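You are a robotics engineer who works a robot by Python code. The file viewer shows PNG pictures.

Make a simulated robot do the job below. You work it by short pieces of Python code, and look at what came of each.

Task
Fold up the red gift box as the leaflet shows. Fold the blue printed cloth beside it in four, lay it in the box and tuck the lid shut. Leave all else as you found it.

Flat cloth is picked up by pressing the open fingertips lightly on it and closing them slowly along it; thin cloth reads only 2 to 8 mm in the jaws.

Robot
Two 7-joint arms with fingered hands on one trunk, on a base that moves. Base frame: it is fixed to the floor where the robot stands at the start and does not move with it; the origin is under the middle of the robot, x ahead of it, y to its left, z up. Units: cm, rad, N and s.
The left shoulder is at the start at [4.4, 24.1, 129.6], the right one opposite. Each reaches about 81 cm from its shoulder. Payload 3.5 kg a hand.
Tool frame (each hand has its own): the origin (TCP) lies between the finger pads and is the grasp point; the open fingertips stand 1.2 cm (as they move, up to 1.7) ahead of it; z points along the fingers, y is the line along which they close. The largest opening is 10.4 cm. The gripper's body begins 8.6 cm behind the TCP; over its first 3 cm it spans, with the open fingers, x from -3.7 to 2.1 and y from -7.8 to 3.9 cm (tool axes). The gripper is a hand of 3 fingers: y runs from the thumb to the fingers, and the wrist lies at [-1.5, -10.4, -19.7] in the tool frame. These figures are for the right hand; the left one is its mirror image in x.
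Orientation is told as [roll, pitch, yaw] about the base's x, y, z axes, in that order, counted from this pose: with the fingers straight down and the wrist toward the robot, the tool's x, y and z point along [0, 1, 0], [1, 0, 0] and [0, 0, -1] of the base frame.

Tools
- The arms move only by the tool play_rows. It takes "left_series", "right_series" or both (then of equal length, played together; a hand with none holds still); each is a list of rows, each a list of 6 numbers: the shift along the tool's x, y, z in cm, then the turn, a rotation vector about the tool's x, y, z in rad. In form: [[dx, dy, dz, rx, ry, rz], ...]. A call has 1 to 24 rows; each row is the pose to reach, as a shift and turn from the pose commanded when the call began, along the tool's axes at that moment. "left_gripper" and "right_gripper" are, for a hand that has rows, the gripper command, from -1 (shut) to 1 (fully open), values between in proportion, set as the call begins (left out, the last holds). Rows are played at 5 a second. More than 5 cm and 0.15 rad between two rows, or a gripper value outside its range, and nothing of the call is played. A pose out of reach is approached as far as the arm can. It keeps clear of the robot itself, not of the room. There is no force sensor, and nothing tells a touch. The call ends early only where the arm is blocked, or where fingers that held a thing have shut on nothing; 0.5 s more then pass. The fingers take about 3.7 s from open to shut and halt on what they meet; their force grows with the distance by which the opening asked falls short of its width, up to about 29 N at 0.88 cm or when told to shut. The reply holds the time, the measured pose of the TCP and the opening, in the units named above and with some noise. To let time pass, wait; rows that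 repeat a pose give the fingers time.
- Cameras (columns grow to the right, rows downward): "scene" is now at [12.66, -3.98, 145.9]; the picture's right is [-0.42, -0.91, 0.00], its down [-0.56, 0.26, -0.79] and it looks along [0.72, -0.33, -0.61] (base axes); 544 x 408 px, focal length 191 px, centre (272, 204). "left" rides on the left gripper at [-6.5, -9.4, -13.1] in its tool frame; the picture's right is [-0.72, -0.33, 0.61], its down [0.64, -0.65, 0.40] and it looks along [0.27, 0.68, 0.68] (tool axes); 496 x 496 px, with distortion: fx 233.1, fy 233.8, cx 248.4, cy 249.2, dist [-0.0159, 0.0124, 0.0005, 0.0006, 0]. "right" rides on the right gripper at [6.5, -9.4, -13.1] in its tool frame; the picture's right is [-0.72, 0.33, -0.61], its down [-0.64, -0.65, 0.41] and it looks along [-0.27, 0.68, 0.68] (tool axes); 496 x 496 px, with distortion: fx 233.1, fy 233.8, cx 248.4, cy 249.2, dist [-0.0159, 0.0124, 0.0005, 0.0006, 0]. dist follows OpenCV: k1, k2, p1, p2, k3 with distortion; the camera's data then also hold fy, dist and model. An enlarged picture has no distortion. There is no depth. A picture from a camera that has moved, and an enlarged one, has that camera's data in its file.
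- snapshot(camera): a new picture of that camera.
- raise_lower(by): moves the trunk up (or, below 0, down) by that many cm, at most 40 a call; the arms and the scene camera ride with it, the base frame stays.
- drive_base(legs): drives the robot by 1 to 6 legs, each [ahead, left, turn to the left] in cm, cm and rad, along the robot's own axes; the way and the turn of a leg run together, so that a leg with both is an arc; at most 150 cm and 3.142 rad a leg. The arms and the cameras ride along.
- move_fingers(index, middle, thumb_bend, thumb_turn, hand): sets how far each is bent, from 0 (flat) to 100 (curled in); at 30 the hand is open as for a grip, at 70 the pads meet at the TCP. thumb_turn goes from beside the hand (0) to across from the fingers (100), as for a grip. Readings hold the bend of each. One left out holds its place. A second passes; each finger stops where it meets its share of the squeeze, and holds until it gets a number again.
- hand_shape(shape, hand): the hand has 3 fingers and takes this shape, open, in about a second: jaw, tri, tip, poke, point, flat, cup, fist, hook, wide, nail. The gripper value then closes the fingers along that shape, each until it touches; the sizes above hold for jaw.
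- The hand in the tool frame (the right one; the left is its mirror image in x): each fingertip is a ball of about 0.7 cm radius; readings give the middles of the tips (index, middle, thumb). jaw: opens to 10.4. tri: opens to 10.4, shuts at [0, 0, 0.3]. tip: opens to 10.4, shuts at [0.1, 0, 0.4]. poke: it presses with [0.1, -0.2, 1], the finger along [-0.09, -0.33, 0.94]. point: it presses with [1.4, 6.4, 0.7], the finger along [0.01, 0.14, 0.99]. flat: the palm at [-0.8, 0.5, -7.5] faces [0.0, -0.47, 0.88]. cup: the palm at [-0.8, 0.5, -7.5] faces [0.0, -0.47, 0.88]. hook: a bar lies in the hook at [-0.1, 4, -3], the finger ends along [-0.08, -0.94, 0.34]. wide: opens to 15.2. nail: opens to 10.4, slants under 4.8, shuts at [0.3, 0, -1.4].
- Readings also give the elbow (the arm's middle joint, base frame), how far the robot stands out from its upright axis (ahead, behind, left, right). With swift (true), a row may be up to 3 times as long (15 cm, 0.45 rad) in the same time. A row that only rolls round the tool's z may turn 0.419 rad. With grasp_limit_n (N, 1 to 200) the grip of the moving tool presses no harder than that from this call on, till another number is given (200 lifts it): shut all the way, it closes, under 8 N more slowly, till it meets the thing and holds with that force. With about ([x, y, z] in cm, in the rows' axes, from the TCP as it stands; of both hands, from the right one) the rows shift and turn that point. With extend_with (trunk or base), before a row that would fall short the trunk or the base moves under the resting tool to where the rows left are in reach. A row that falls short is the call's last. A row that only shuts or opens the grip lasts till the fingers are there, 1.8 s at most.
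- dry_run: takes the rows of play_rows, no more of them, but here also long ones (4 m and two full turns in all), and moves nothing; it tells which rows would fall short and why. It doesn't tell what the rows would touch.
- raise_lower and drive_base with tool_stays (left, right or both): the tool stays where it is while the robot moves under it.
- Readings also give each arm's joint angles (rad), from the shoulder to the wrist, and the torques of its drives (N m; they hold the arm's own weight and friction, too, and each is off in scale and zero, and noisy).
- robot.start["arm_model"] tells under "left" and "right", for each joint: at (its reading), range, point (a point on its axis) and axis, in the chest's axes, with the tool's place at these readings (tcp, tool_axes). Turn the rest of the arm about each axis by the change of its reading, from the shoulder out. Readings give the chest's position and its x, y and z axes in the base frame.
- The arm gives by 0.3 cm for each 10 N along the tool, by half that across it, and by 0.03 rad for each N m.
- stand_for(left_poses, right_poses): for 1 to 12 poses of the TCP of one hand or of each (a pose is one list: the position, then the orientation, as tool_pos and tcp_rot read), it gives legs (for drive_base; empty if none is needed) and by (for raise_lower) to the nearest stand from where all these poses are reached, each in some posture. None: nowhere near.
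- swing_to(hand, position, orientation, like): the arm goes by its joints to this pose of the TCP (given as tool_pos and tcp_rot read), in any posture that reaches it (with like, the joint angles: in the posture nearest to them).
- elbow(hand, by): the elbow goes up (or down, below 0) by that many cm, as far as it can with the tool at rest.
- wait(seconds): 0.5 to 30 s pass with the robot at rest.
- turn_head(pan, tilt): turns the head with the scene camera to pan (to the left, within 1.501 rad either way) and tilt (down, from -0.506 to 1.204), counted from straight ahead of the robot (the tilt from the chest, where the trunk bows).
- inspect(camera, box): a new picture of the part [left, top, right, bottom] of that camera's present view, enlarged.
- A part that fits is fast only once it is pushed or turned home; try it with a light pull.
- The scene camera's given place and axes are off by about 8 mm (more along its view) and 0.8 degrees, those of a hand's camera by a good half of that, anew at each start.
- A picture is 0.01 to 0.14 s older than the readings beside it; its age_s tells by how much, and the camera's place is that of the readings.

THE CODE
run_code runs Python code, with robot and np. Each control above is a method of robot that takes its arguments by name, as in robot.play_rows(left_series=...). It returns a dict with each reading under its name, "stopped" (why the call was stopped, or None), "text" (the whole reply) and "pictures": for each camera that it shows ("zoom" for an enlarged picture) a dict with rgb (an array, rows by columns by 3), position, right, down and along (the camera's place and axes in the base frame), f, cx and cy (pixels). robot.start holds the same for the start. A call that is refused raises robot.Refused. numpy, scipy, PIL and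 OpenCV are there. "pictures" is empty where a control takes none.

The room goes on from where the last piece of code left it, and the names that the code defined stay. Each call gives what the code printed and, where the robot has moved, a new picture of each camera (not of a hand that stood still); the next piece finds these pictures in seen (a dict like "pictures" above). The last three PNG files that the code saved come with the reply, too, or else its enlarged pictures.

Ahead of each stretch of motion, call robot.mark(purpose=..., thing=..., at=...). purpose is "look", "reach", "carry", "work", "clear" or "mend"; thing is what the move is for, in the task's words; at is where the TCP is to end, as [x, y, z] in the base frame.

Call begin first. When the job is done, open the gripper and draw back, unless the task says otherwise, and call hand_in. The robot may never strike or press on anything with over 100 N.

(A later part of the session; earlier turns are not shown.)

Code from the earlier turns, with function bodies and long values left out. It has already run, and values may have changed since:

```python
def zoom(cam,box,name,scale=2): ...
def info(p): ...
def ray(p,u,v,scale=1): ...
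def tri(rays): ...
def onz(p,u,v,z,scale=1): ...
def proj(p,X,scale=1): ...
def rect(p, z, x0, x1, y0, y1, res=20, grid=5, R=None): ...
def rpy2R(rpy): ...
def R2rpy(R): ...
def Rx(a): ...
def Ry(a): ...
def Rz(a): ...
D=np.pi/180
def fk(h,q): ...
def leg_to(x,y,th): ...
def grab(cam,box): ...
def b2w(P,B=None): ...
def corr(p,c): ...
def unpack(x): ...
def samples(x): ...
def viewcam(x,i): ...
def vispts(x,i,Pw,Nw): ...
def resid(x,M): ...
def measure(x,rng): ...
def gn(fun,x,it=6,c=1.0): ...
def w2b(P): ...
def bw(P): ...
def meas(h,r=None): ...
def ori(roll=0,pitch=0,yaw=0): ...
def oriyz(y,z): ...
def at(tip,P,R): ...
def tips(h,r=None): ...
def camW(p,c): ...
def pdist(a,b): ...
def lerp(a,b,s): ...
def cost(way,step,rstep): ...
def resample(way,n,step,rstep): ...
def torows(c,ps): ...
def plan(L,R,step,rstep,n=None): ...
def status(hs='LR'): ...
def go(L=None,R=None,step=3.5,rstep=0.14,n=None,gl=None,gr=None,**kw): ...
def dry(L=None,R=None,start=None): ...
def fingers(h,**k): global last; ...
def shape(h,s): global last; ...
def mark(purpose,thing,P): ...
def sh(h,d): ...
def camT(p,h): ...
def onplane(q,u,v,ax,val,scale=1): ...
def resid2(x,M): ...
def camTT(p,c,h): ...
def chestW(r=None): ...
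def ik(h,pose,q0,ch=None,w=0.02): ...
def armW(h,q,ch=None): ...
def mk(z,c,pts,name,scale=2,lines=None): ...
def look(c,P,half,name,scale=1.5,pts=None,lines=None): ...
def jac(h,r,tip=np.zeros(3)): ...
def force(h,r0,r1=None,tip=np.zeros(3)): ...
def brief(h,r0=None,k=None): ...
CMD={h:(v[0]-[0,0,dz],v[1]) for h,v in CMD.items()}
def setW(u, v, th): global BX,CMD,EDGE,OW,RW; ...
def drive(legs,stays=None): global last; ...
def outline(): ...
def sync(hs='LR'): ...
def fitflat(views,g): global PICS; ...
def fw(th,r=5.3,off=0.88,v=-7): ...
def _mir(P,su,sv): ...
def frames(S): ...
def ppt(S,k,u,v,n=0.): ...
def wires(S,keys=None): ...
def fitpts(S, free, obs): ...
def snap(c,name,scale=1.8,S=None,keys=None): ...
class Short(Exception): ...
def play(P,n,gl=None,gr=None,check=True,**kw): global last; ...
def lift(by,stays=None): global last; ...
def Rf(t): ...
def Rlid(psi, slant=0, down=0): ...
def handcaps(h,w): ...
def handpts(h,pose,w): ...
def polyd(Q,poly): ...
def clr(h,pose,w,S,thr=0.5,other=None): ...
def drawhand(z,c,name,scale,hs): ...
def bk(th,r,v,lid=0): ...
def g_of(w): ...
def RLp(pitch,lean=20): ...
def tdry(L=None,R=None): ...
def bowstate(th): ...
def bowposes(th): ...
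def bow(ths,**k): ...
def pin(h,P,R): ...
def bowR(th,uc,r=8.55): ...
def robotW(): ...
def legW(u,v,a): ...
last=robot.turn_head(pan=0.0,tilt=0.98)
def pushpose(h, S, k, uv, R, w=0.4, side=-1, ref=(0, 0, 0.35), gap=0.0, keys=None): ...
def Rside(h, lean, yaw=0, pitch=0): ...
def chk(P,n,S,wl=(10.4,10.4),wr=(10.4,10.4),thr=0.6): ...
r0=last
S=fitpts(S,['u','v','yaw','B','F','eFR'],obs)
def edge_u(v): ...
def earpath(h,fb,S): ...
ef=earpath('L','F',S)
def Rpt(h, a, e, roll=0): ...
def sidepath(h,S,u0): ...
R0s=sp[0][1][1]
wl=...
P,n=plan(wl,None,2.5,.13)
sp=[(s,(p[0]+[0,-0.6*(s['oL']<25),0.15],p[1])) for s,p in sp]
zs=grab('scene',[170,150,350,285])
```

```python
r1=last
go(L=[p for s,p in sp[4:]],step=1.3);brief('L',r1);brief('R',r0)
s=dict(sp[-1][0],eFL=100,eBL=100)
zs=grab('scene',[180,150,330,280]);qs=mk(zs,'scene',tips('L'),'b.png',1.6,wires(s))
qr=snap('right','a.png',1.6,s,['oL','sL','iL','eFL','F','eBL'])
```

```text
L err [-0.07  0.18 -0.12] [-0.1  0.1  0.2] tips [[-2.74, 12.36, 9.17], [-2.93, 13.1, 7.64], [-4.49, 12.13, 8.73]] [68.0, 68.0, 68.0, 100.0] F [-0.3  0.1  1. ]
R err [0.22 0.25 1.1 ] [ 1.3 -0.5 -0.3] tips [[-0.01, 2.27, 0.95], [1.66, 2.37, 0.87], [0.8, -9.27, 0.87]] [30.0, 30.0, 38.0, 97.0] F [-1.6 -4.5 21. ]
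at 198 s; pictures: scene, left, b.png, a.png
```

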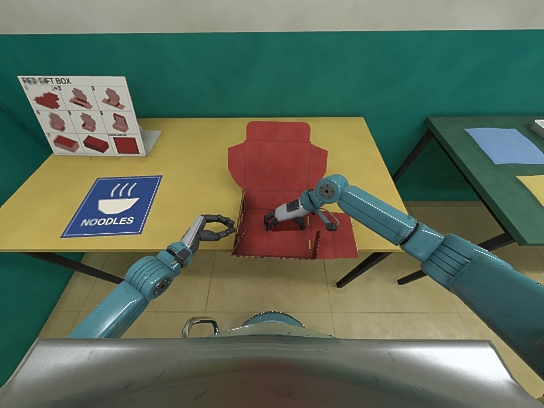

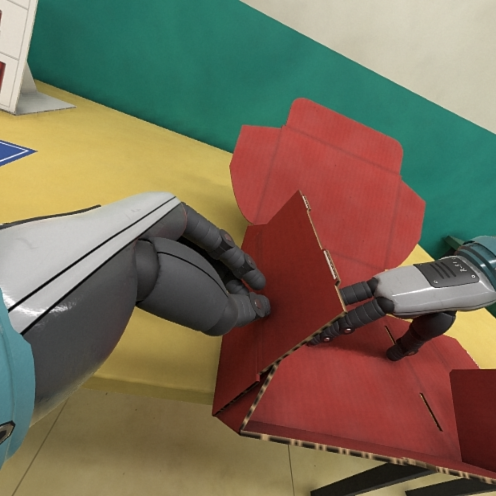

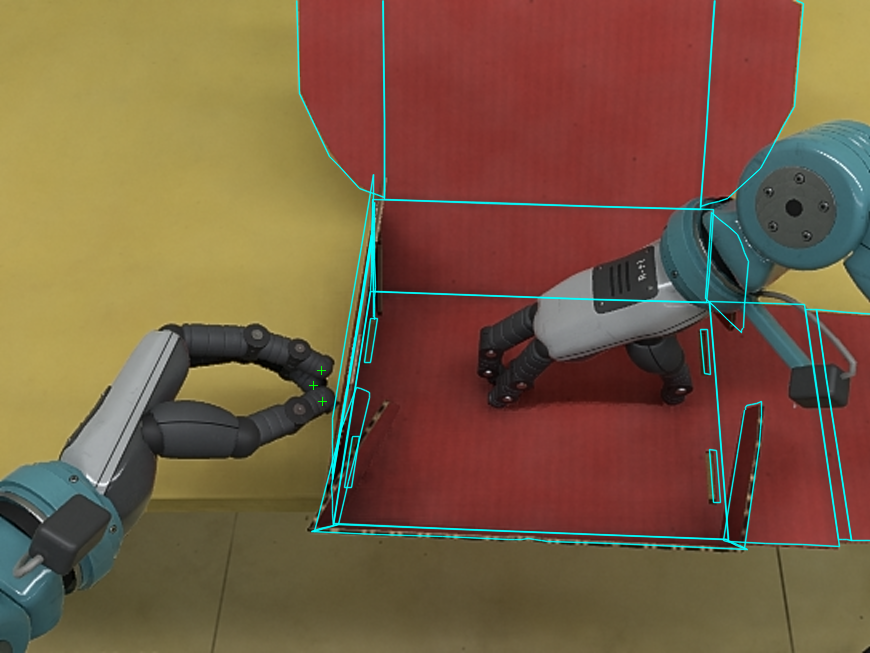

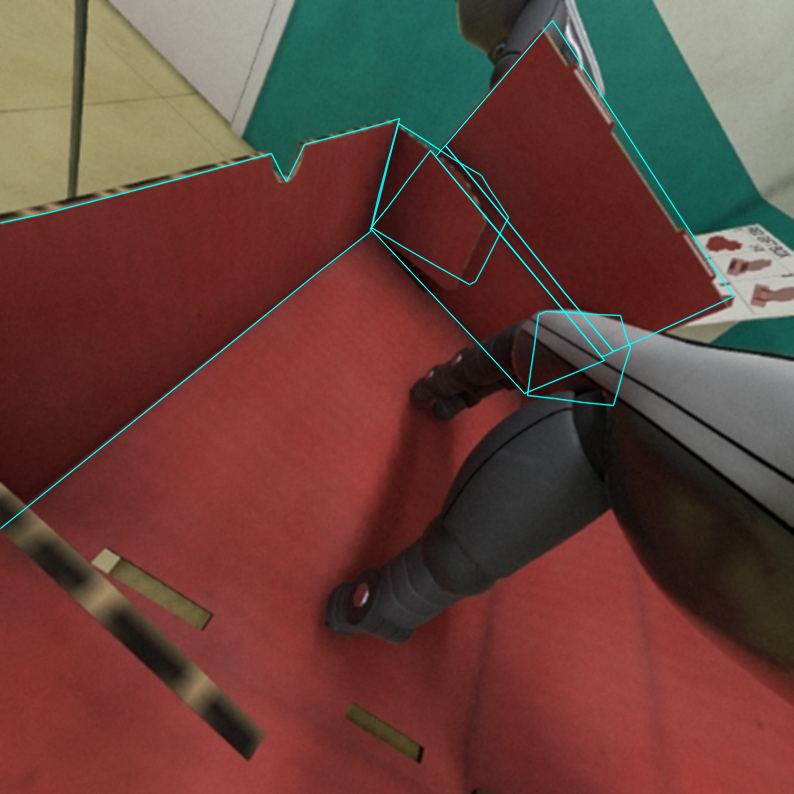

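```python
def Rroll(h,tilt,lean=0):
    # fingers on the inner side, thumb outside; tilt>0 points the hand inward
    s=-1 if h=='L' else 1
    return Ry(lean*D)@Rx(s*tilt*D)@ori(0,0,s*90)
mark('clear','left side wall of the red gift box',[-3,26,10])
go(L=[(np.array([-3.6,16.9,7.8]),sp[6][1][1]),(np.array([-4,21.5,6.5]),sp[5][1][1]),(np.array([-3,25.5,8.0]),Rroll('L',38,-15))],step=2.5,gl=g_of(5))
sync('L')
mark('reach','back right ear of the red gift box',[7,-13,12])
go(R=[sh('R',[0,0,5]),(np.array([1,-6,12.]),ori(0,0,90)),(np.array([5.5,-13,13.]),ori(0,0,88))],gr=g_of(3.5),step=3)
S.update(oL=50,eFL=77,eBL=77,eBR=78,B=47)
zs=grab('scene',[190,130,370,280]);qs=mk(zs,'scene',tips('R'),'b.png',1.8,wires(S))
qr=snap('right','a.png',1.6,S,['oL','sL','iL','eFL','eBR','B','eBL'])
```

```text
at 205 s; pictures: scene, right, left, b.png, a.png
```

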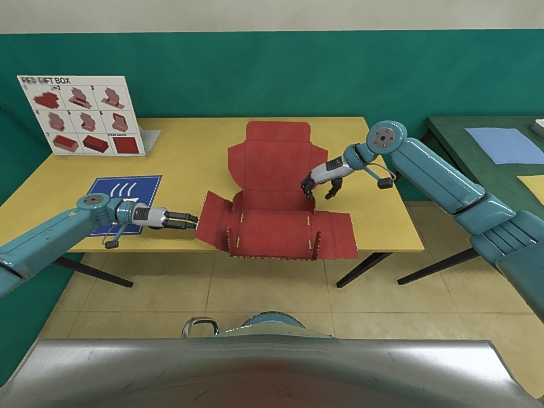

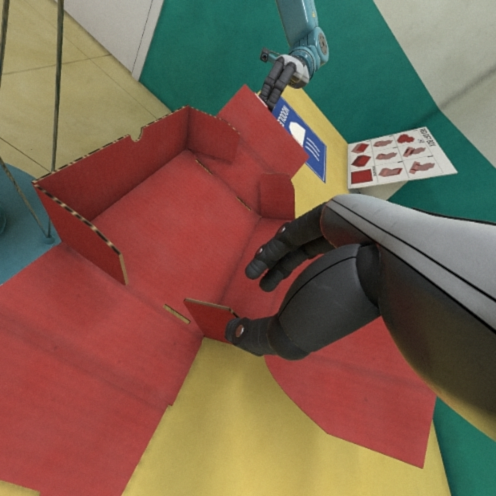

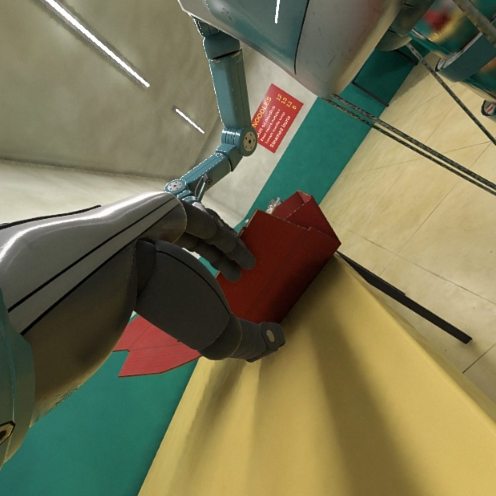

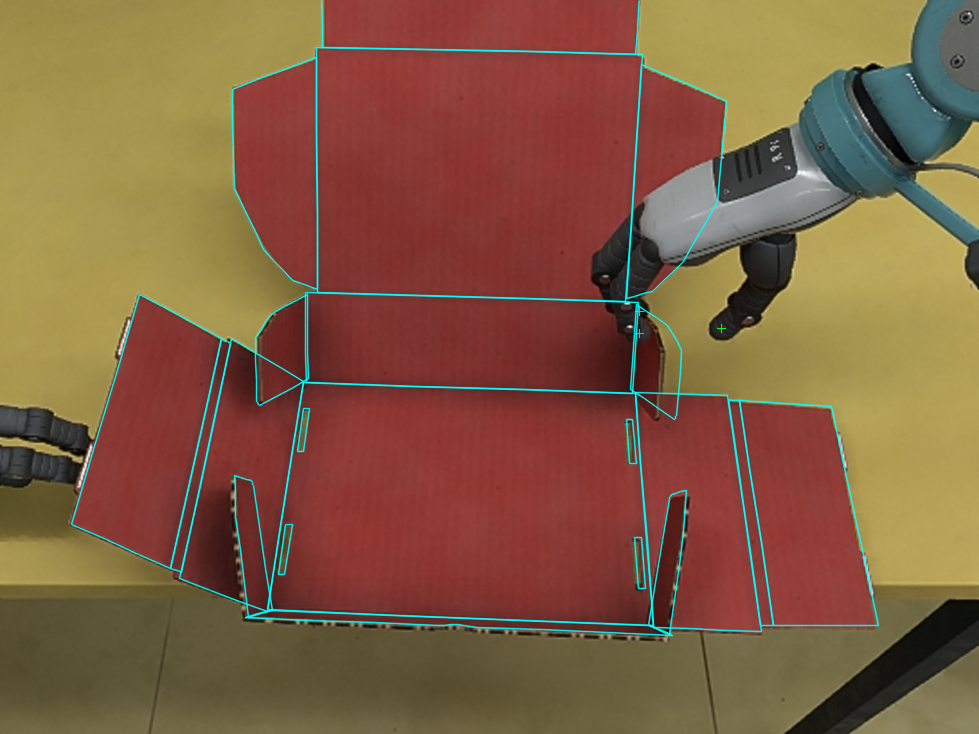

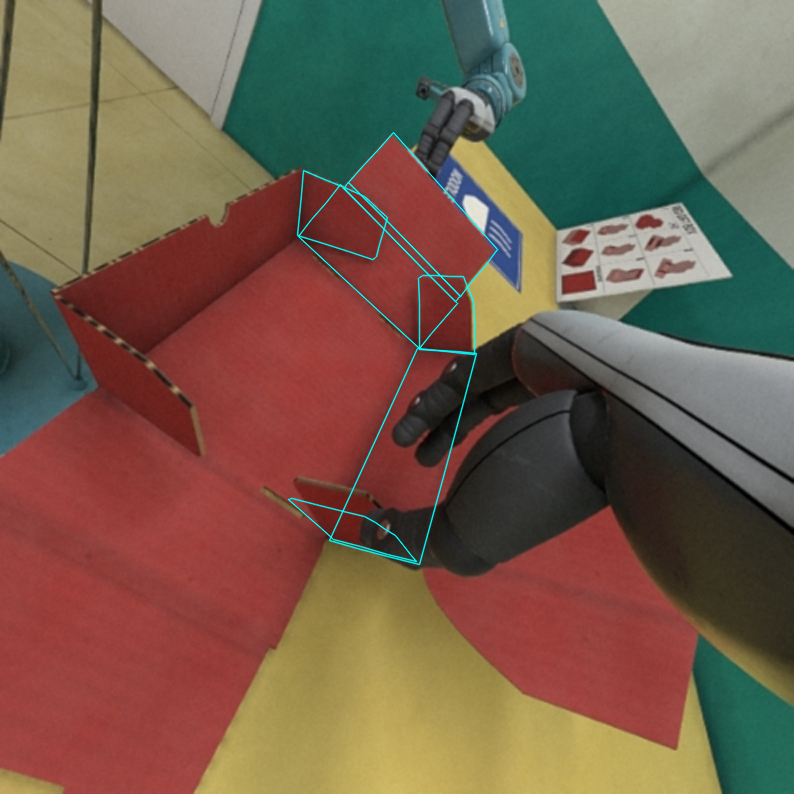

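```python
S.update(eBR=86)
def earpin(B,e,dz=0):
    s=dict(S,B=B,eBR=e);R=Ry(np.interp(B,[47,92],[2,-12])*D)@ori(0,0,90)
    return s,pin('R',ppt(s,'eBR',12.6,-18.0)+[0,0,dz],R)
s,p=earpin(47,86);print(p[0],clr('R',p,3,s,.6))
go(R=[(p[0]+[0,0,3],p[1]),p],step=2,gr=g_of(2.0))
go(R=[CMD['R']],n=1,gr=-1,grasp_limit_n=18);brief('R');r0=last
path=[earpin(B,np.interp(B,[47,92],[86,90])) for B in (55,63,71,79,86,91)]
print([clr('R',p,.3,s,.5) for s,p in path[-2:]])
mark('work','back wall of the red gift box',path[-1][1][0])
go(R=[p for s,p in path]+[earpin(91,90,-0.45)[1]],step=1.0);brief('R',r0)
S.update(B=91,eBR=90)
zs=grab('scene',[190,130,370,280]);qs=mk(zs,'scene',tips('R'),'b.png',1.6,wires(S))
qr=snap('right','a.png',1.4,S,['oL','sL','iL','eFL','eBR','B','eBL'])
```

```text
[  6.958 -12.372   7.453] {}
R err [0.06 0.06 0.03] [ 0.  0. -0.] tips [[6.41, -11.9, 7.12], [8.08, -11.68, 7.04], [6.98, -13.17, 7.12]] [70.0, 70.0, 69.0, 100.0] 
[{'eBR:i3': -0.0, 'eBR:m3': -0.0, 'eBR:t3': 0.1}, {'eBR:i3': -0.0, 'eBR:m3': -0.0, 'eBR:t3': 0.1}]
R err [0.14 0.08 0.37] [ 0.3 -0.4 -0.1] tips [[1.54, -11.6, 3.62], [3.73, -11.32, 4.1], [2.8, -12.66, 3.92]] [70.0, 71.0, 70.0, 100.0] F [ 0.6 -1.4  8.3]
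at 210 s; pictures: scene, right, b.png, a.png
```

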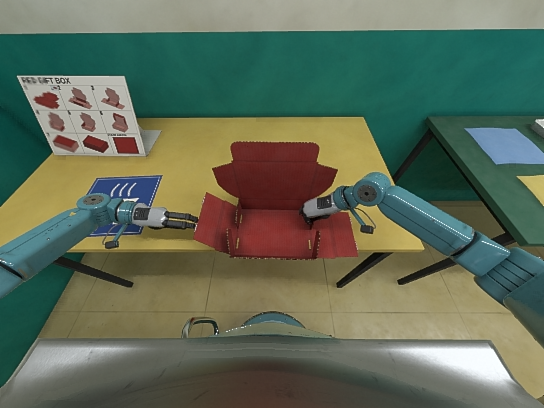

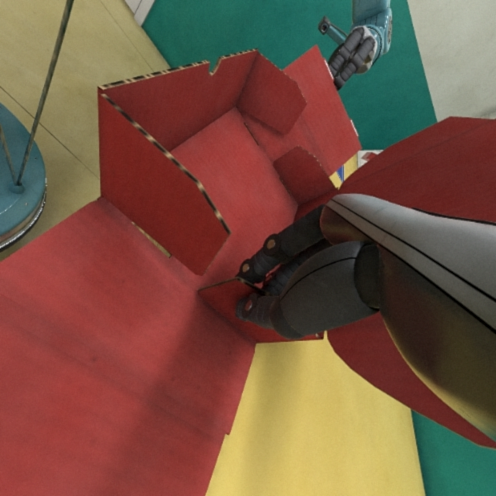

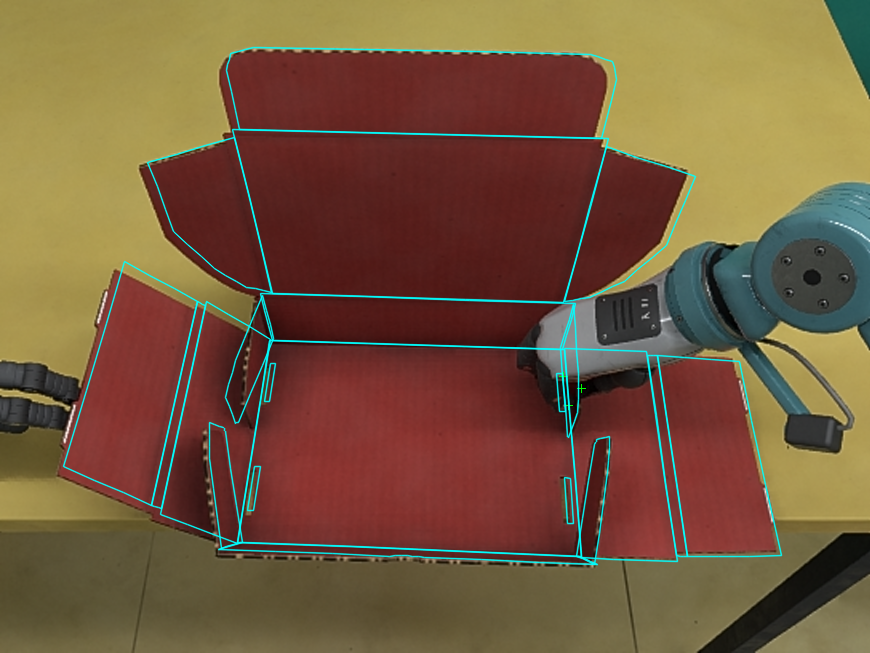

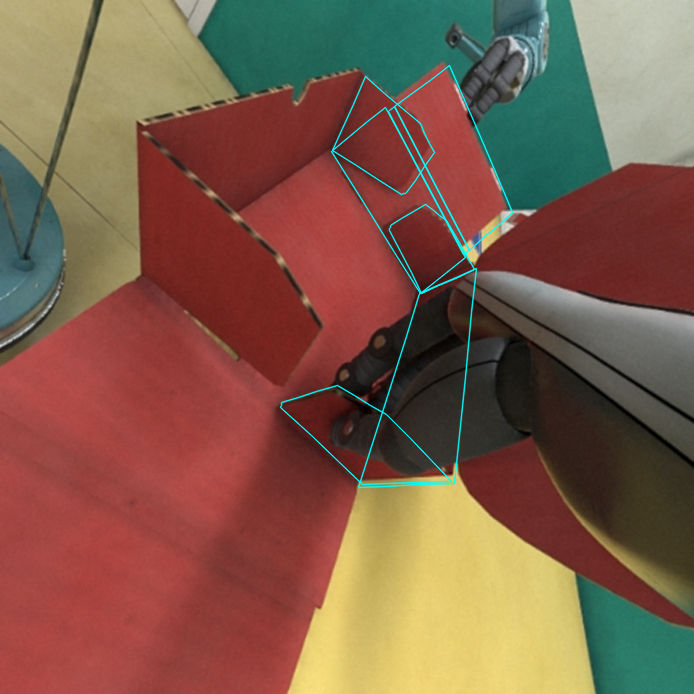

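```python
obs=[(qs,1.6,(139,166),'dL',29.6,17.1),(qs,1.6,(689,171),'dR',29.6,-17.1),(qs,1.6,(116,270),'iL',8.1,26.5),(qs,1.6,(58,475),'iL',-8.1,26.5),(qs,1.6,(776,553),'iR',-8.1,-26.5),(qs,1.6,(736,360),'iR',8.1,-26.5),(qs,1.6,(216,554),'F',-15.5,12.1),(qr,1.4,(631,164),'dL',29.6,17.1),(qr,1.4,(444,63),'iL',-8.1,26.5),(qr,1.4,(360,69),'F',-15.5,12.1),(qr,1.4,(138,122),'F',-15.5,-12.1)]
S=fitpts(S,['u','v','yaw','B','F','oL'],obs)
setW(S['u'],S['v'],S['yaw']*D);S.update(u=0,v=0,yaw=0,eBL=88)
def rollpath(h,S,u0=0.5):
    sv=1 if h=='L' else -1;out=[]
    for o,i,w,tilt in ((S['o'+h]-4,0,5,38),(62,0,5,34),(75,2,5,28),(88,6,5,22),(93,18,5.5,16),(93,36,6,10),(92,54,6.5,5),(91,72,7,2),(90,90,7,0),(90,105,6.5,0)):
        s=dict(S);s['o'+h]=o;s['s'+h]=i/2;s['i'+h]=i/2
        R=Rroll(h,tilt,-6)
        out.append((s,w,pushpose(h,s,'i'+h,(u0,sv*25.0),R,w=w,ref=(0.25*sv,0.7+w/2,.35))))
    return out
rp=rollpath('L',S)
for s,w,p in rp: print(s['oL'],s['iL']*2,p[0].round(1),clr('L',p,w,s,.7,('R',CMD['R'],.3)))
print(CMD['L'][0])
tdry(L=[p for s,w,p in rp]+[(np.array([0.5,12,3.]),Rroll('L',0,-6))])
```

```text
{'u': -0.1, 'v': 0.2, 'yaw': 0.9, 'B': 91.4, 'F': 65.4, 'oL': 48.1} res [ 0.12  0.1   0.06  0.32 -0.12 -0.08 -0.1   0.    0.23 -0.1  -0.17 -0.14
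  0.04  0.18  0.    0.24  0.07 -0.07  0.26 -0.14  0.05 -0.04]
44.057726956378865 0.0 [ 0.4 25.8  5.6] {'iL:m2': -0.0, 'iL:m3': 0.3}
62 0.0 [ 0.4 22.7  9. ] {'iL:m2': -0.0, 'iL:m3': 0.1}
75 2.0 [ 0.4 19.9 10.9] {'iL:i3': 0.7, 'iL:m2': -0.0, 'iL:m3': 0.0}
88 6.0 [ 0.3 16.5 12. ] {'iL:i3': 0.4, 'iL:m2': -0.0, 'iL:m3': 0.1}
93 18.0 [ 0.3 14.2 12.1] {'iL:i2': 0.6, 'iL:i3': -0.0, 'iL:m2': -0.0, 'iL:m3': -0.0}
93 36.0 [ 0.3 12.8 11.8] {'iL:i3': -0.0, 'iL:m2': 0.3, 'iL:m3': 0.0}
92 54.0 [ 0.3 11.9 11.2] {'iL:i3': -0.0, 'iL:m3': 0.1}
91 72.0 [ 0.2 11.3 10.1] {'iL:i3': -0.0, 'iL:m3': 0.1}
90 90.0 [ 0.2 10.8  8.7] {'iL:i3': -0.0, 'iL:m3': 0.1}
90 105.0 [ 0.2 10.5  7.2] {'iL:i3': -0.0, 'iL:m3': 0.1}
[-2.693 25.477  7.781]
every row is in reach
at 210 s; pictures: scene
```

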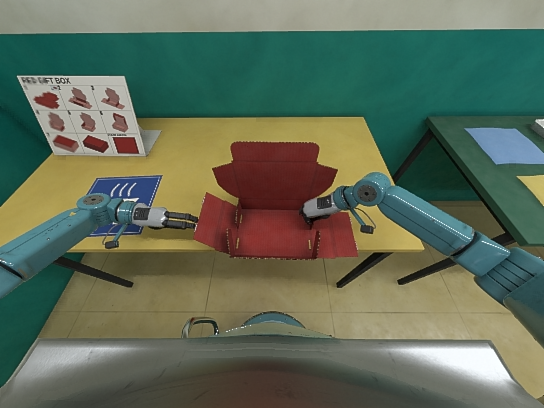

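```python
rp=rollpath('L',S,1.5);r1=last
mark('work','left side wall of the red gift box',rp[-1][2][0])
go(L=[(np.array([0.5,26.3,7.0]),rp[0][2][1])]+[p for s,w,p in rp[1:4]],step=1.6);brief('L',r1);brief('R',r0)
zs=grab('scene',[190,130,370,280]);qs=mk(zs,'scene',tips('L'),'b.png',1.6,wires(rp[3][0]))
qr=snap('right','a.png',1.4,rp[3][0],['oL','sL','iL','eFL','eBL'])
```

```text
L err [ 0.07 -0.03 -0.02] [-0.2  0.3  0. ] tips [[0.71, 13.31, 12.82], [2.52, 13.43, 12.88], [1.6, 19.39, 10.48]] [51.0, 51.0, 50.0, 100.0] F [-2.2  5.2  1.8]
R err [0.11 0.11 0.35] [ 0.3 -0.3 -0. ] tips [[2.1, -11.53, 3.67], [3.59, -11.48, 4.14], [2.59, -12.78, 3.96]] [71.0, 71.0, 70.0, 100.0] F [-0.  -1.5  8. ]
at 213 s; pictures: scene, left, b.png, a.png
```

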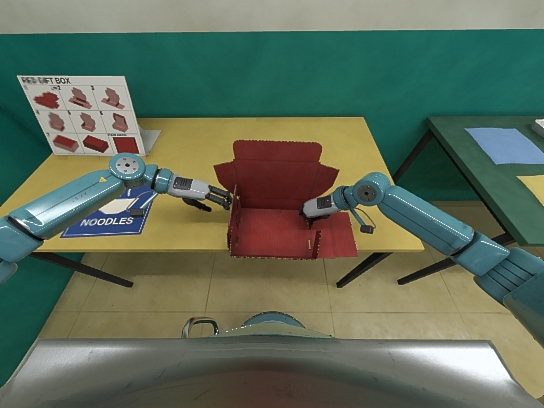

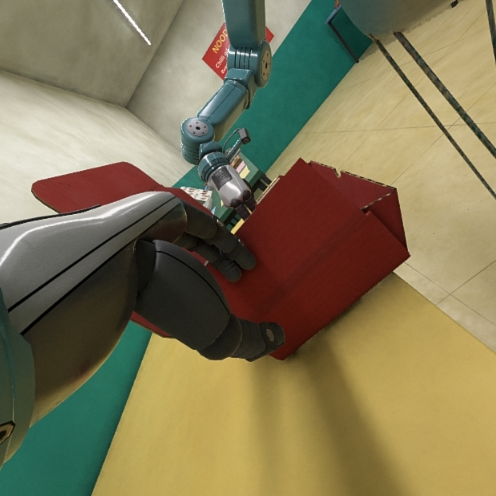

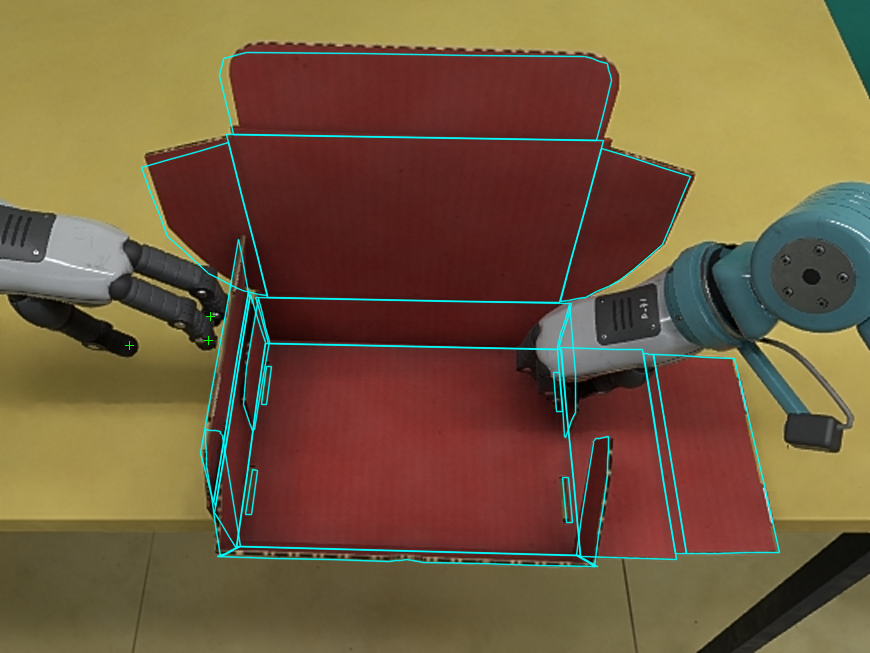

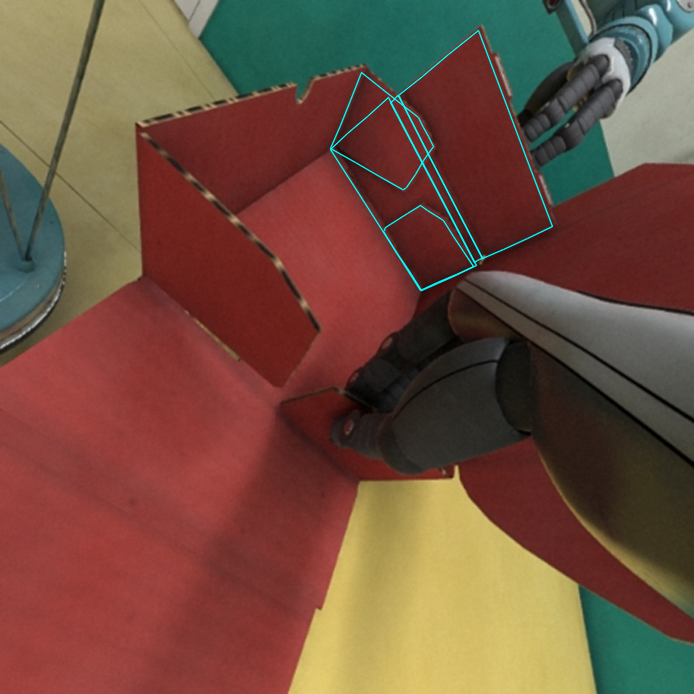

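```python
go(L=[p for s,w,p in rp[4:8]],step=1.0,gl=g_of(7));brief('L',r1);brief('R',r0)
s=dict(rp[7][0],F=75,eFL=100)
zs=grab('scene',[200,160,340,275]);qs=mk(zs,'scene',tips('L'),'b.png',1.6,wires(s))
qr=look('right',[0,10,5],13,'a.png',1.6,lines=wires(s,['oL','sL','iL','eFL','eBL']))
```

```text
L err [ 0.08 -0.19  0.33] [-0.6 -0.  -0.1] tips [[0.75, 6.74, 10.11], [2.38, 6.84, 10.31], [1.41, 15.4, 9.93]] [42.0, 42.0, 44.0, 99.0] F [-4.3  4.2  7.4]
R err [0.04 0.08 0.34] [ 0.3 -0.2 -0.1] tips [[2.39, -11.46, 3.7], [3.57, -11.7, 4.09], [2.49, -12.71, 3.9]] [70.0, 71.0, 70.0, 100.0] F [-1.1 -2.2  8.1]
at 215 s; pictures: scene, left, b.png, a.png
```

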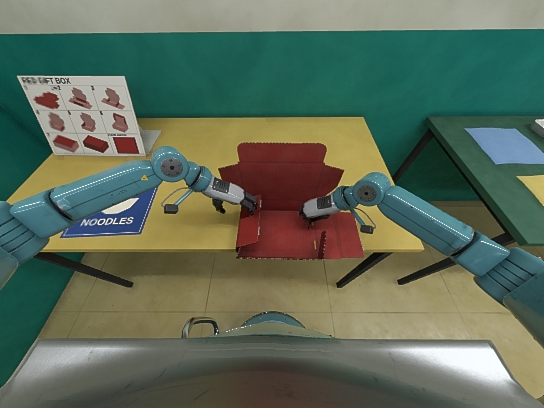

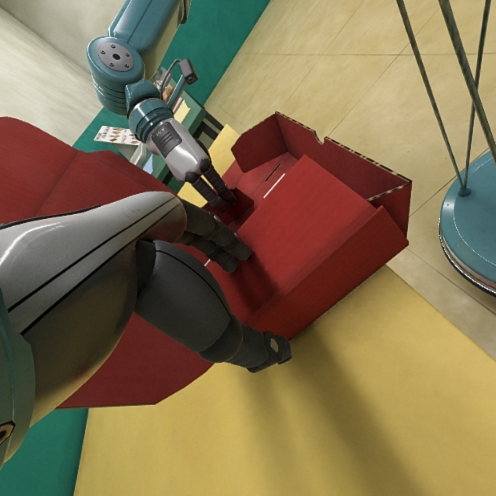

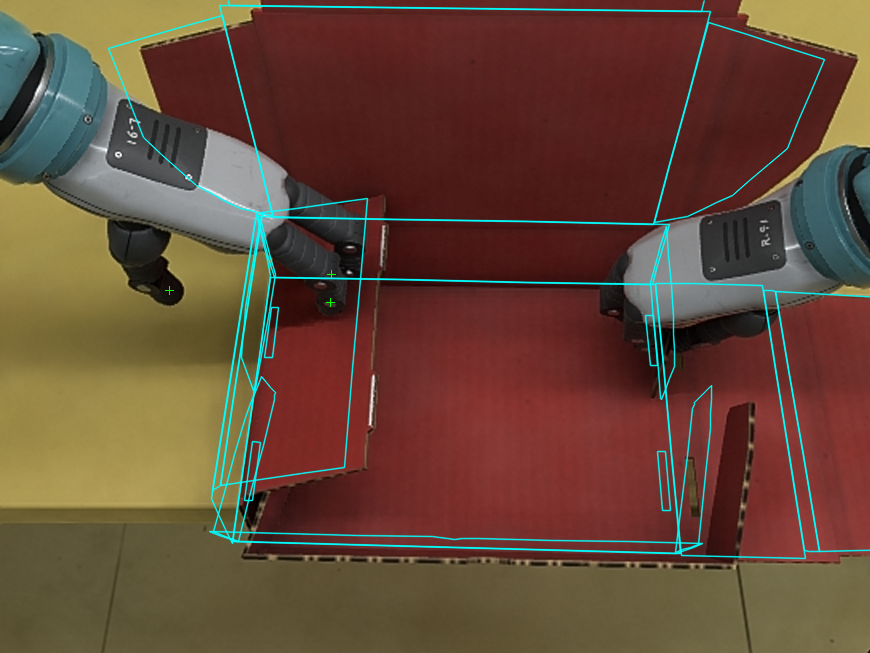

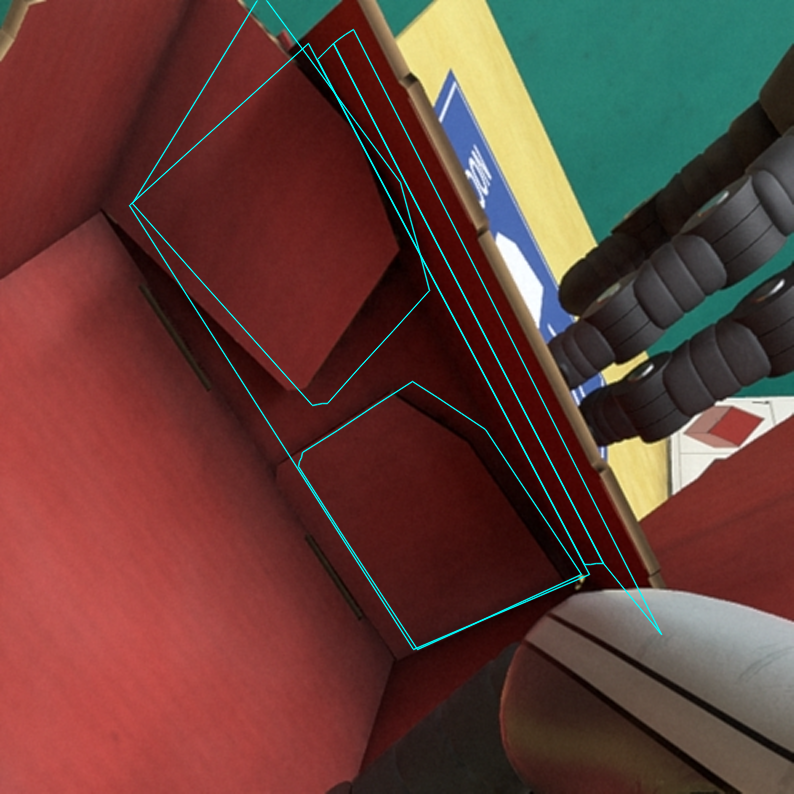

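```python
ql=camW(seen['left'],'left')
obs=[(qs,1.6,(384,196),'iL',8.1,26.5),(qs,1.6,(366,468),'iL',-8.1,26.5),(qs,1.6,(141,47),'dL',29.6,17.1),(qs,1.6,(857,56),'dR',29.6,-17.1),(qs,1.6,(243,556),'F',-15.5,12.1),(qs,1.6,(738,567),'F',-15.5,-12.1),
(qr,1.6,(102,211),'base',-8.55,12.0),(qr,1.6,(395,660),'base',8.55,11.9),(qr,1.6,(295,390),'eFL',-9.2,20.2),(qr,1.6,(397,248),'eFL',-13.7,20.3),(qr,1.6,(400,395),'eBL',13.7,20.3),
(ql,1,(305,155),'iL',-8.1,26.5),(ql,1,(411,181),'F',-15.5,12.1),(ql,1,(409,243),'base',-8.8,12.4),(ql,1,(382,207),'oL',-8.82,19.2)]
s=fitpts(dict(s,v=-1.7),['u','v','yaw','B','F','oL','sL','iL','eFL','eBL'],obs)
look('left',[-6,10,6],6,'a.png',1.5,lines=wires(s,['oL','sL','iL','eFL']));
```

```text
{'u': -0.2, 'v': -1.7, 'yaw': 0.5, 'B': 90.5, 'F': 67.4, 'oL': 89.8, 'sL': 18.6, 'iL': 49.4, 'eFL': 112.2, 'eBL': 90.2} res [ 0.03 -0.05  0.03 -0.06  0.02  0.08 -0.   -0.05 -0.02  0.06  0.11 -0.07
  0.03  0.33  0.03  0.26  0.05  0.27  0.02  0.11  0.04  0.02  0.12 -0.03
  0.31 -0.14  0.23 -0.    0.13 -0.19]
at 215 s; pictures: a.png
```

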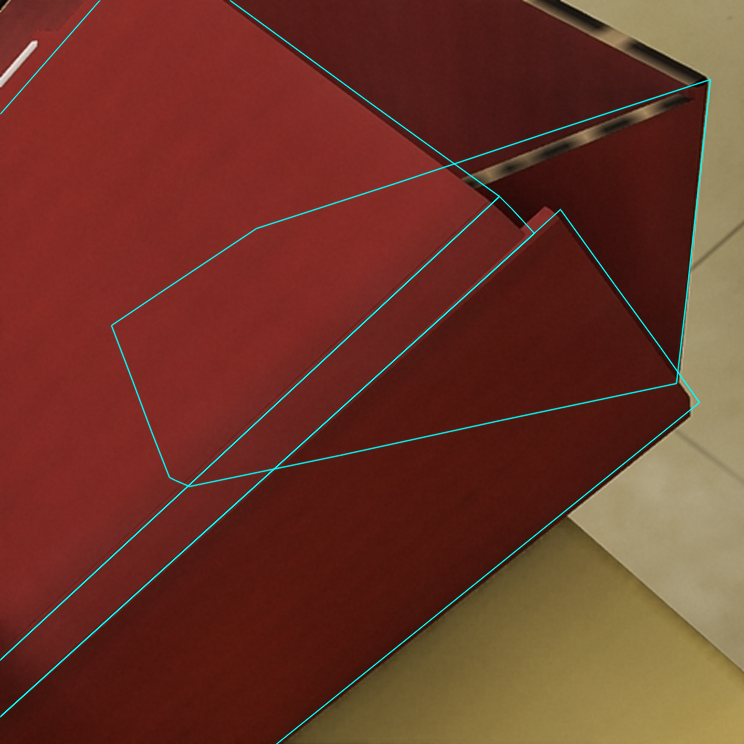

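```python
setW(s['u'],s['v'],s['yaw']*D);S=dict(s,u=0,v=0,yaw=0)
def rollpose(h,S,o,i,w,tilt=0,u0=0.5,r=25.0):
    sv=1 if h=='L' else -1
    s=dict(S);s['o'+h]=o;s['s'+h]=i/2;s['i'+h]=i/2
    return s,pushpose(h,s,'i'+h,(u0,sv*r),Rroll(h,tilt,-6),w=w,ref=(0.25*sv,0.7+w/2,.35))
ps=[rollpose('L',S,90,i,7,0) for i in (78,88,98)]
for s,p in ps: print(p[0].round(1),clr('L',p,7,s,.7))
go(L=[p for s,p in ps],step=0.8);brief('L',r1);brief('R',r0)
s=dict(ps[-1][0],F=82,eFL=105)
zs=grab('scene',[200,160,340,275]);qs=mk(zs,'scene',tips('L'),'b.png',1.5,wires(s))
qr=look('right',[0,10,5],13,'a.png',1.5,lines=wires(s,['oL','sL','iL','eFL','eBL']))
```

```text
[ 0.2 11.2  9.8] {'iL:i3': -0.0, 'iL:m3': 0.1}
[ 0.2 10.9  8.9] {'iL:i3': -0.0, 'iL:m3': 0.1}
[ 0.2 10.7  7.9] {'iL:i3': -0.0, 'iL:m3': 0.1}
L err [ 0.11 -0.14  0.42] [-0.6 -0.   0. ] tips [[-0.2, 6.22, 7.9], [1.43, 6.33, 8.1], [0.41, 14.88, 8.02]] [41.0, 43.0, 44.0, 99.0] F [-3.9  6.8  7.4]
R err [-0.02  0.12  0.36] [ 0.3 -0.1 -0.2] tips [[2.22, -9.8, 3.61], [3.69, -9.94, 4.09], [2.5, -11.05, 3.96]] [70.0, 71.0, 70.0, 100.0] F [-2.7 -2.2  8.9]
at 217 s; pictures: scene, left, b.png, a.png
```

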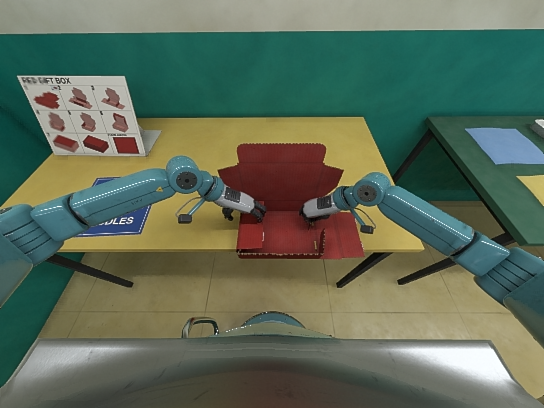

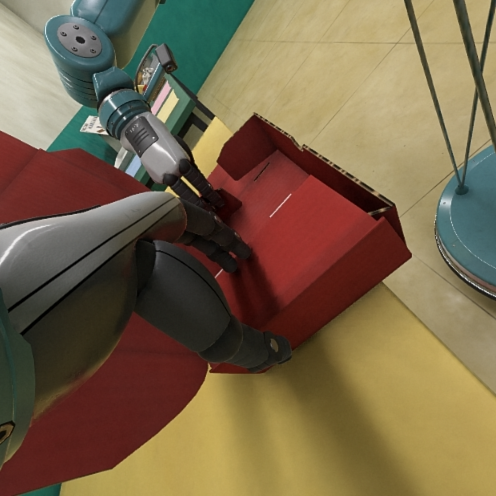

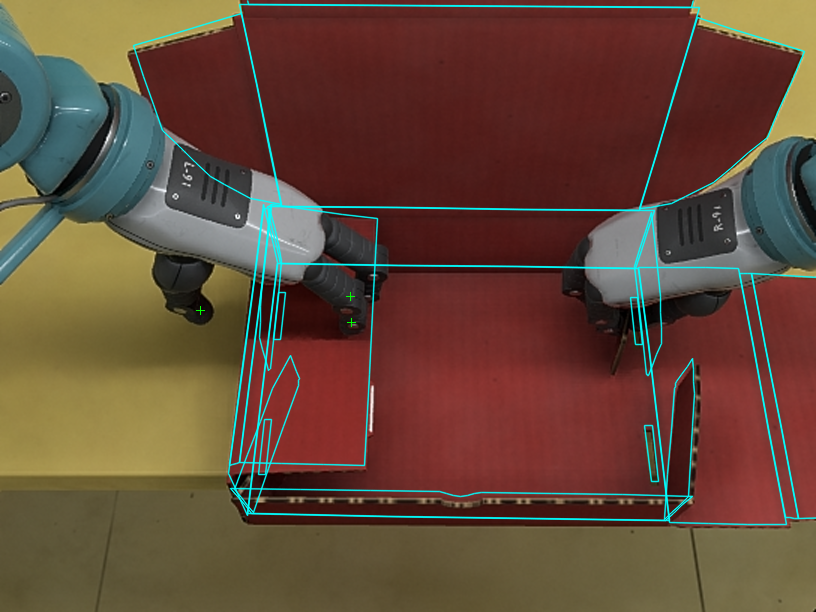

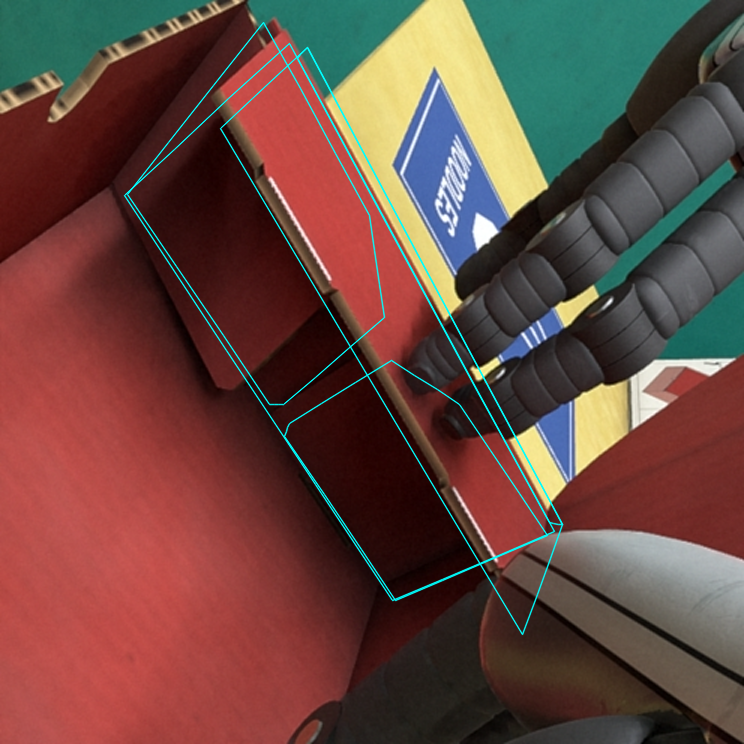

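```python
setW(-0.35,0,0);S.update(F=86,eFL=100)
steps=[((110,),5.7),((125,),5.0),((135,143),4.2)]
for ii,w in steps:
    ps=[rollpose('L',S,89,i,w,0) for i in ii]
    print(ii,ps[-1][1][0].round(1),clr('L',ps[-1][1],w,ps[-1][0],.7))
for ii,w in steps:
    ps=[rollpose('L',S,89,i,w,0) for i in ii]
    go(L=[p for s,p in ps],step=0.7,gl=g_of(w),grasp_limit_n=20)
brief('L',r1);brief('R',r0)
s=dict(ps[-1][0],F=88,eFL=92)
zs=grab('scene',[200,160,340,275]);qs=mk(zs,'scene',tips('L'),'b.png',1.5,wires(s))
qr=look('right',[0,10,4],13,'a.png',1.5,lines=wires(s,['oL','sL','iL','eFL','eBL','base']))
```

```text
(110,) [ 0.2 10.2  6.9] {'oL:t3': 0.5, 'sL:t3': 0.5, 'iL:i3': -0.0, 'iL:m3': 0.1}
(125,) [0.2 8.3 8.3] {'oL:t3': 0.6, 'sL:t3': -0.0, 'iL:t3': -0.0}
(135, 143) [0.2 7.2 6.7] {'eFL:t3': 0.5, 'sL:t3': 0.6, 'iL:t3': -0.0}
L err [0.05 0.08 1.54] [ 1.6 -0.4  0.5] tips [[-0.23, 4.74, 7.81], [1.41, 4.48, 8.01], [0.31, 11.01, 8.1]] [57.0, 54.0, 50.0, 100.0] F [-9.4 18.2 33.3]
R err [-0.03  0.03  0.38] [ 0.3 -0.4 -0.4] tips [[2.56, -9.89, 3.63], [4.07, -10.12, 4.11], [2.98, -11.17, 3.84]] [70.0, 71.0, 71.0, 100.0] F [ 0.6 -2.2  7. ]
at 220 s; pictures: scene, left, b.png, a.png
```

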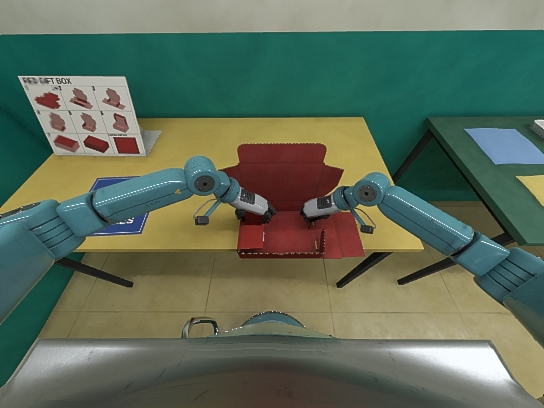

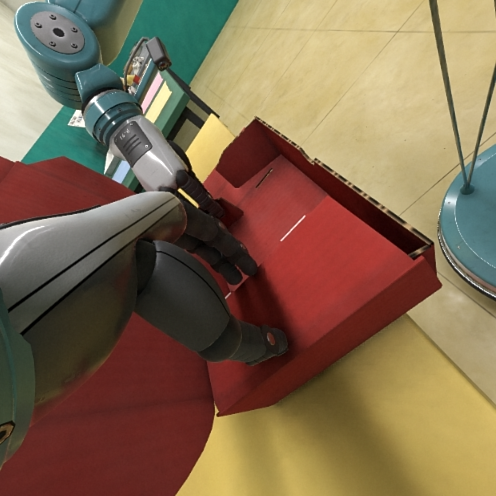

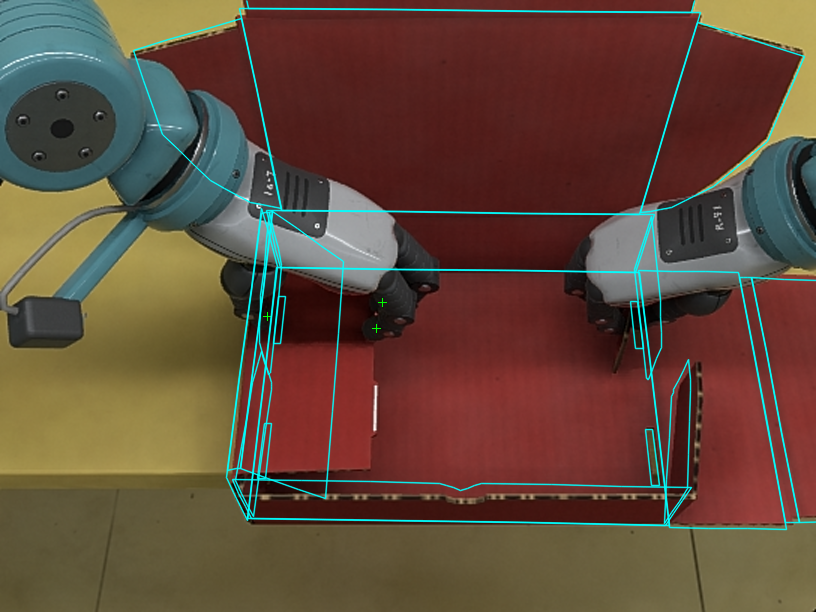

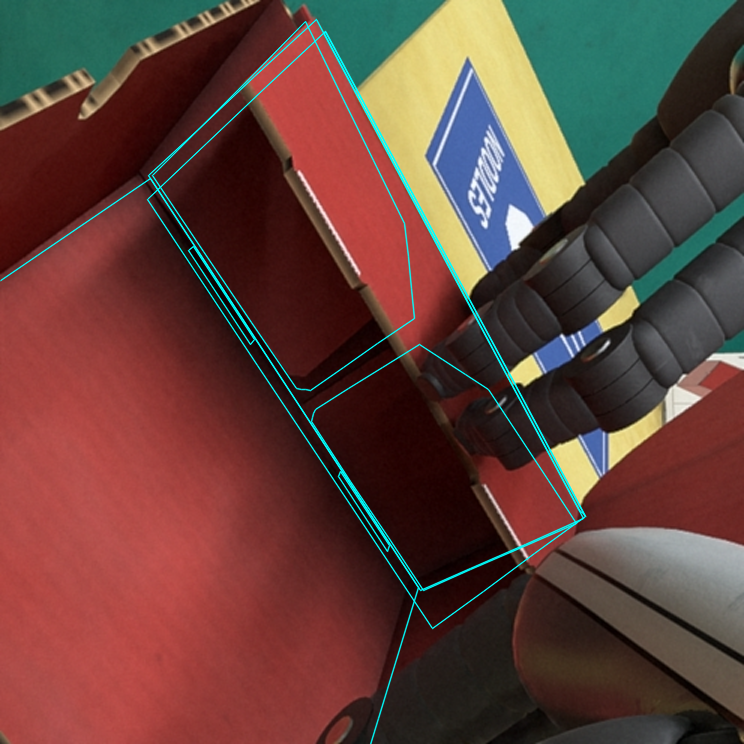

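```python
def rollpose(h,S,o,i,w,tilt=0,u0=0.5,r=24.9,off=0.8):
    sv=1 if h=='L' else -1
    s=dict(S);s['o'+h]=o;s['s'+h]=i/2;s['i'+h]=i/2;R=Rroll(h,tilt,-6)
    return s,at((0.25*sv,0.7+w/2,.35),ppt(s,'i'+h,u0,sv*r,-off),R)
for i,w in ((100,6.2),(112,5.7),(125,5.0),(143,4.0),(160,2.8),(178,1.2)):
    s,p=rollpose('L',S,89,i,w);print(i,p[0].round(1),clr('L',p,w,s,.6))
mark('mend','left inner wall of the red gift box',rollpose('L',S,89,100,6.2)[1][0])
go(L=[sh('L',[0,0.8,1.4]),(np.array([0.2,10.3,8.1]),CMD['L'][1])],n=3)
go(L=[(np.array([0.2,10.6,7.9]),CMD['L'][1])],n=3,gl=g_of(6.4));brief('L',r1);brief('R',r0)
s=dict(S,F=82,sL=49,iL=49,oL=90)
zs=grab('scene',[200,160,340,275]);qs=mk(zs,'scene',tips('L'),'b.png',1.5,wires(s))
qr=look('right',[0,10,4],13,'a.png',1.5,lines=wires(s,['oL','sL','iL','eFL','eBL']))
```

```text
100 [ 0.2 10.6  7.7] {'iL:i3': -0.1, 'iL:m3': -0.0}
112 [ 0.2 10.4  6.6] {'iL:i3': -0.1, 'iL:m3': -0.0}
125 [ 0.2 10.3  5.5] {'oL:t2': 0.5, 'oL:t3': 0.3, 'sL:t2': 0.5, 'sL:t3': 0.5, 'iL:i3': -0.1, 'iL:m3': -0.0}
143 [ 0.2 10.7  4. ] {'oL:t2': 0.4, 'oL:t3': 0.2, 'sL:t2': 0.4, 'iL:i3': -0.1, 'iL:m3': -0.0}
160 [ 0.2 11.2  3. ] {'eFL:i3': 0.6, 'oL:t1': 0.3, 'oL:t3': 0.2, 'sL:t1': 0.3, 'iL:i3': -0.1, 'iL:m3': -0.0}
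178 [ 0.2 11.9  2.3] {'eFL:i1': 0.4, 'eFL:i2': -0.3, 'eFL:i3': -0.6, 'eBL:m3': 0.5, 'eBL:t3': 0.5, 'oL:t1': 0.6, 'oL:t3': 0.1, 'sL:t1': 0.6, 'iL:i3': -0.1, 'iL:m3': -0.1}
L err [-0.01 -0.08  0.18] [0.1 0.1 0.1] tips [[-0.41, 6.66, 7.64], [1.36, 6.6, 7.76], [0.21, 15.11, 7.78]] [45.0, 46.0, 43.0, 99.0] F [-4.1  6.3  4.8]
R err [0.   0.08 0.31] [ 0.3 -0.1 -0.2] tips [[2.59, -9.84, 3.56], [4.14, -9.97, 4.05], [2.95, -11.17, 3.94]] [70.0, 71.0, 70.0, 100.0] F [-1.7 -1.9  7.3]
at 223 s; pictures: scene, left, b.png, a.png
```

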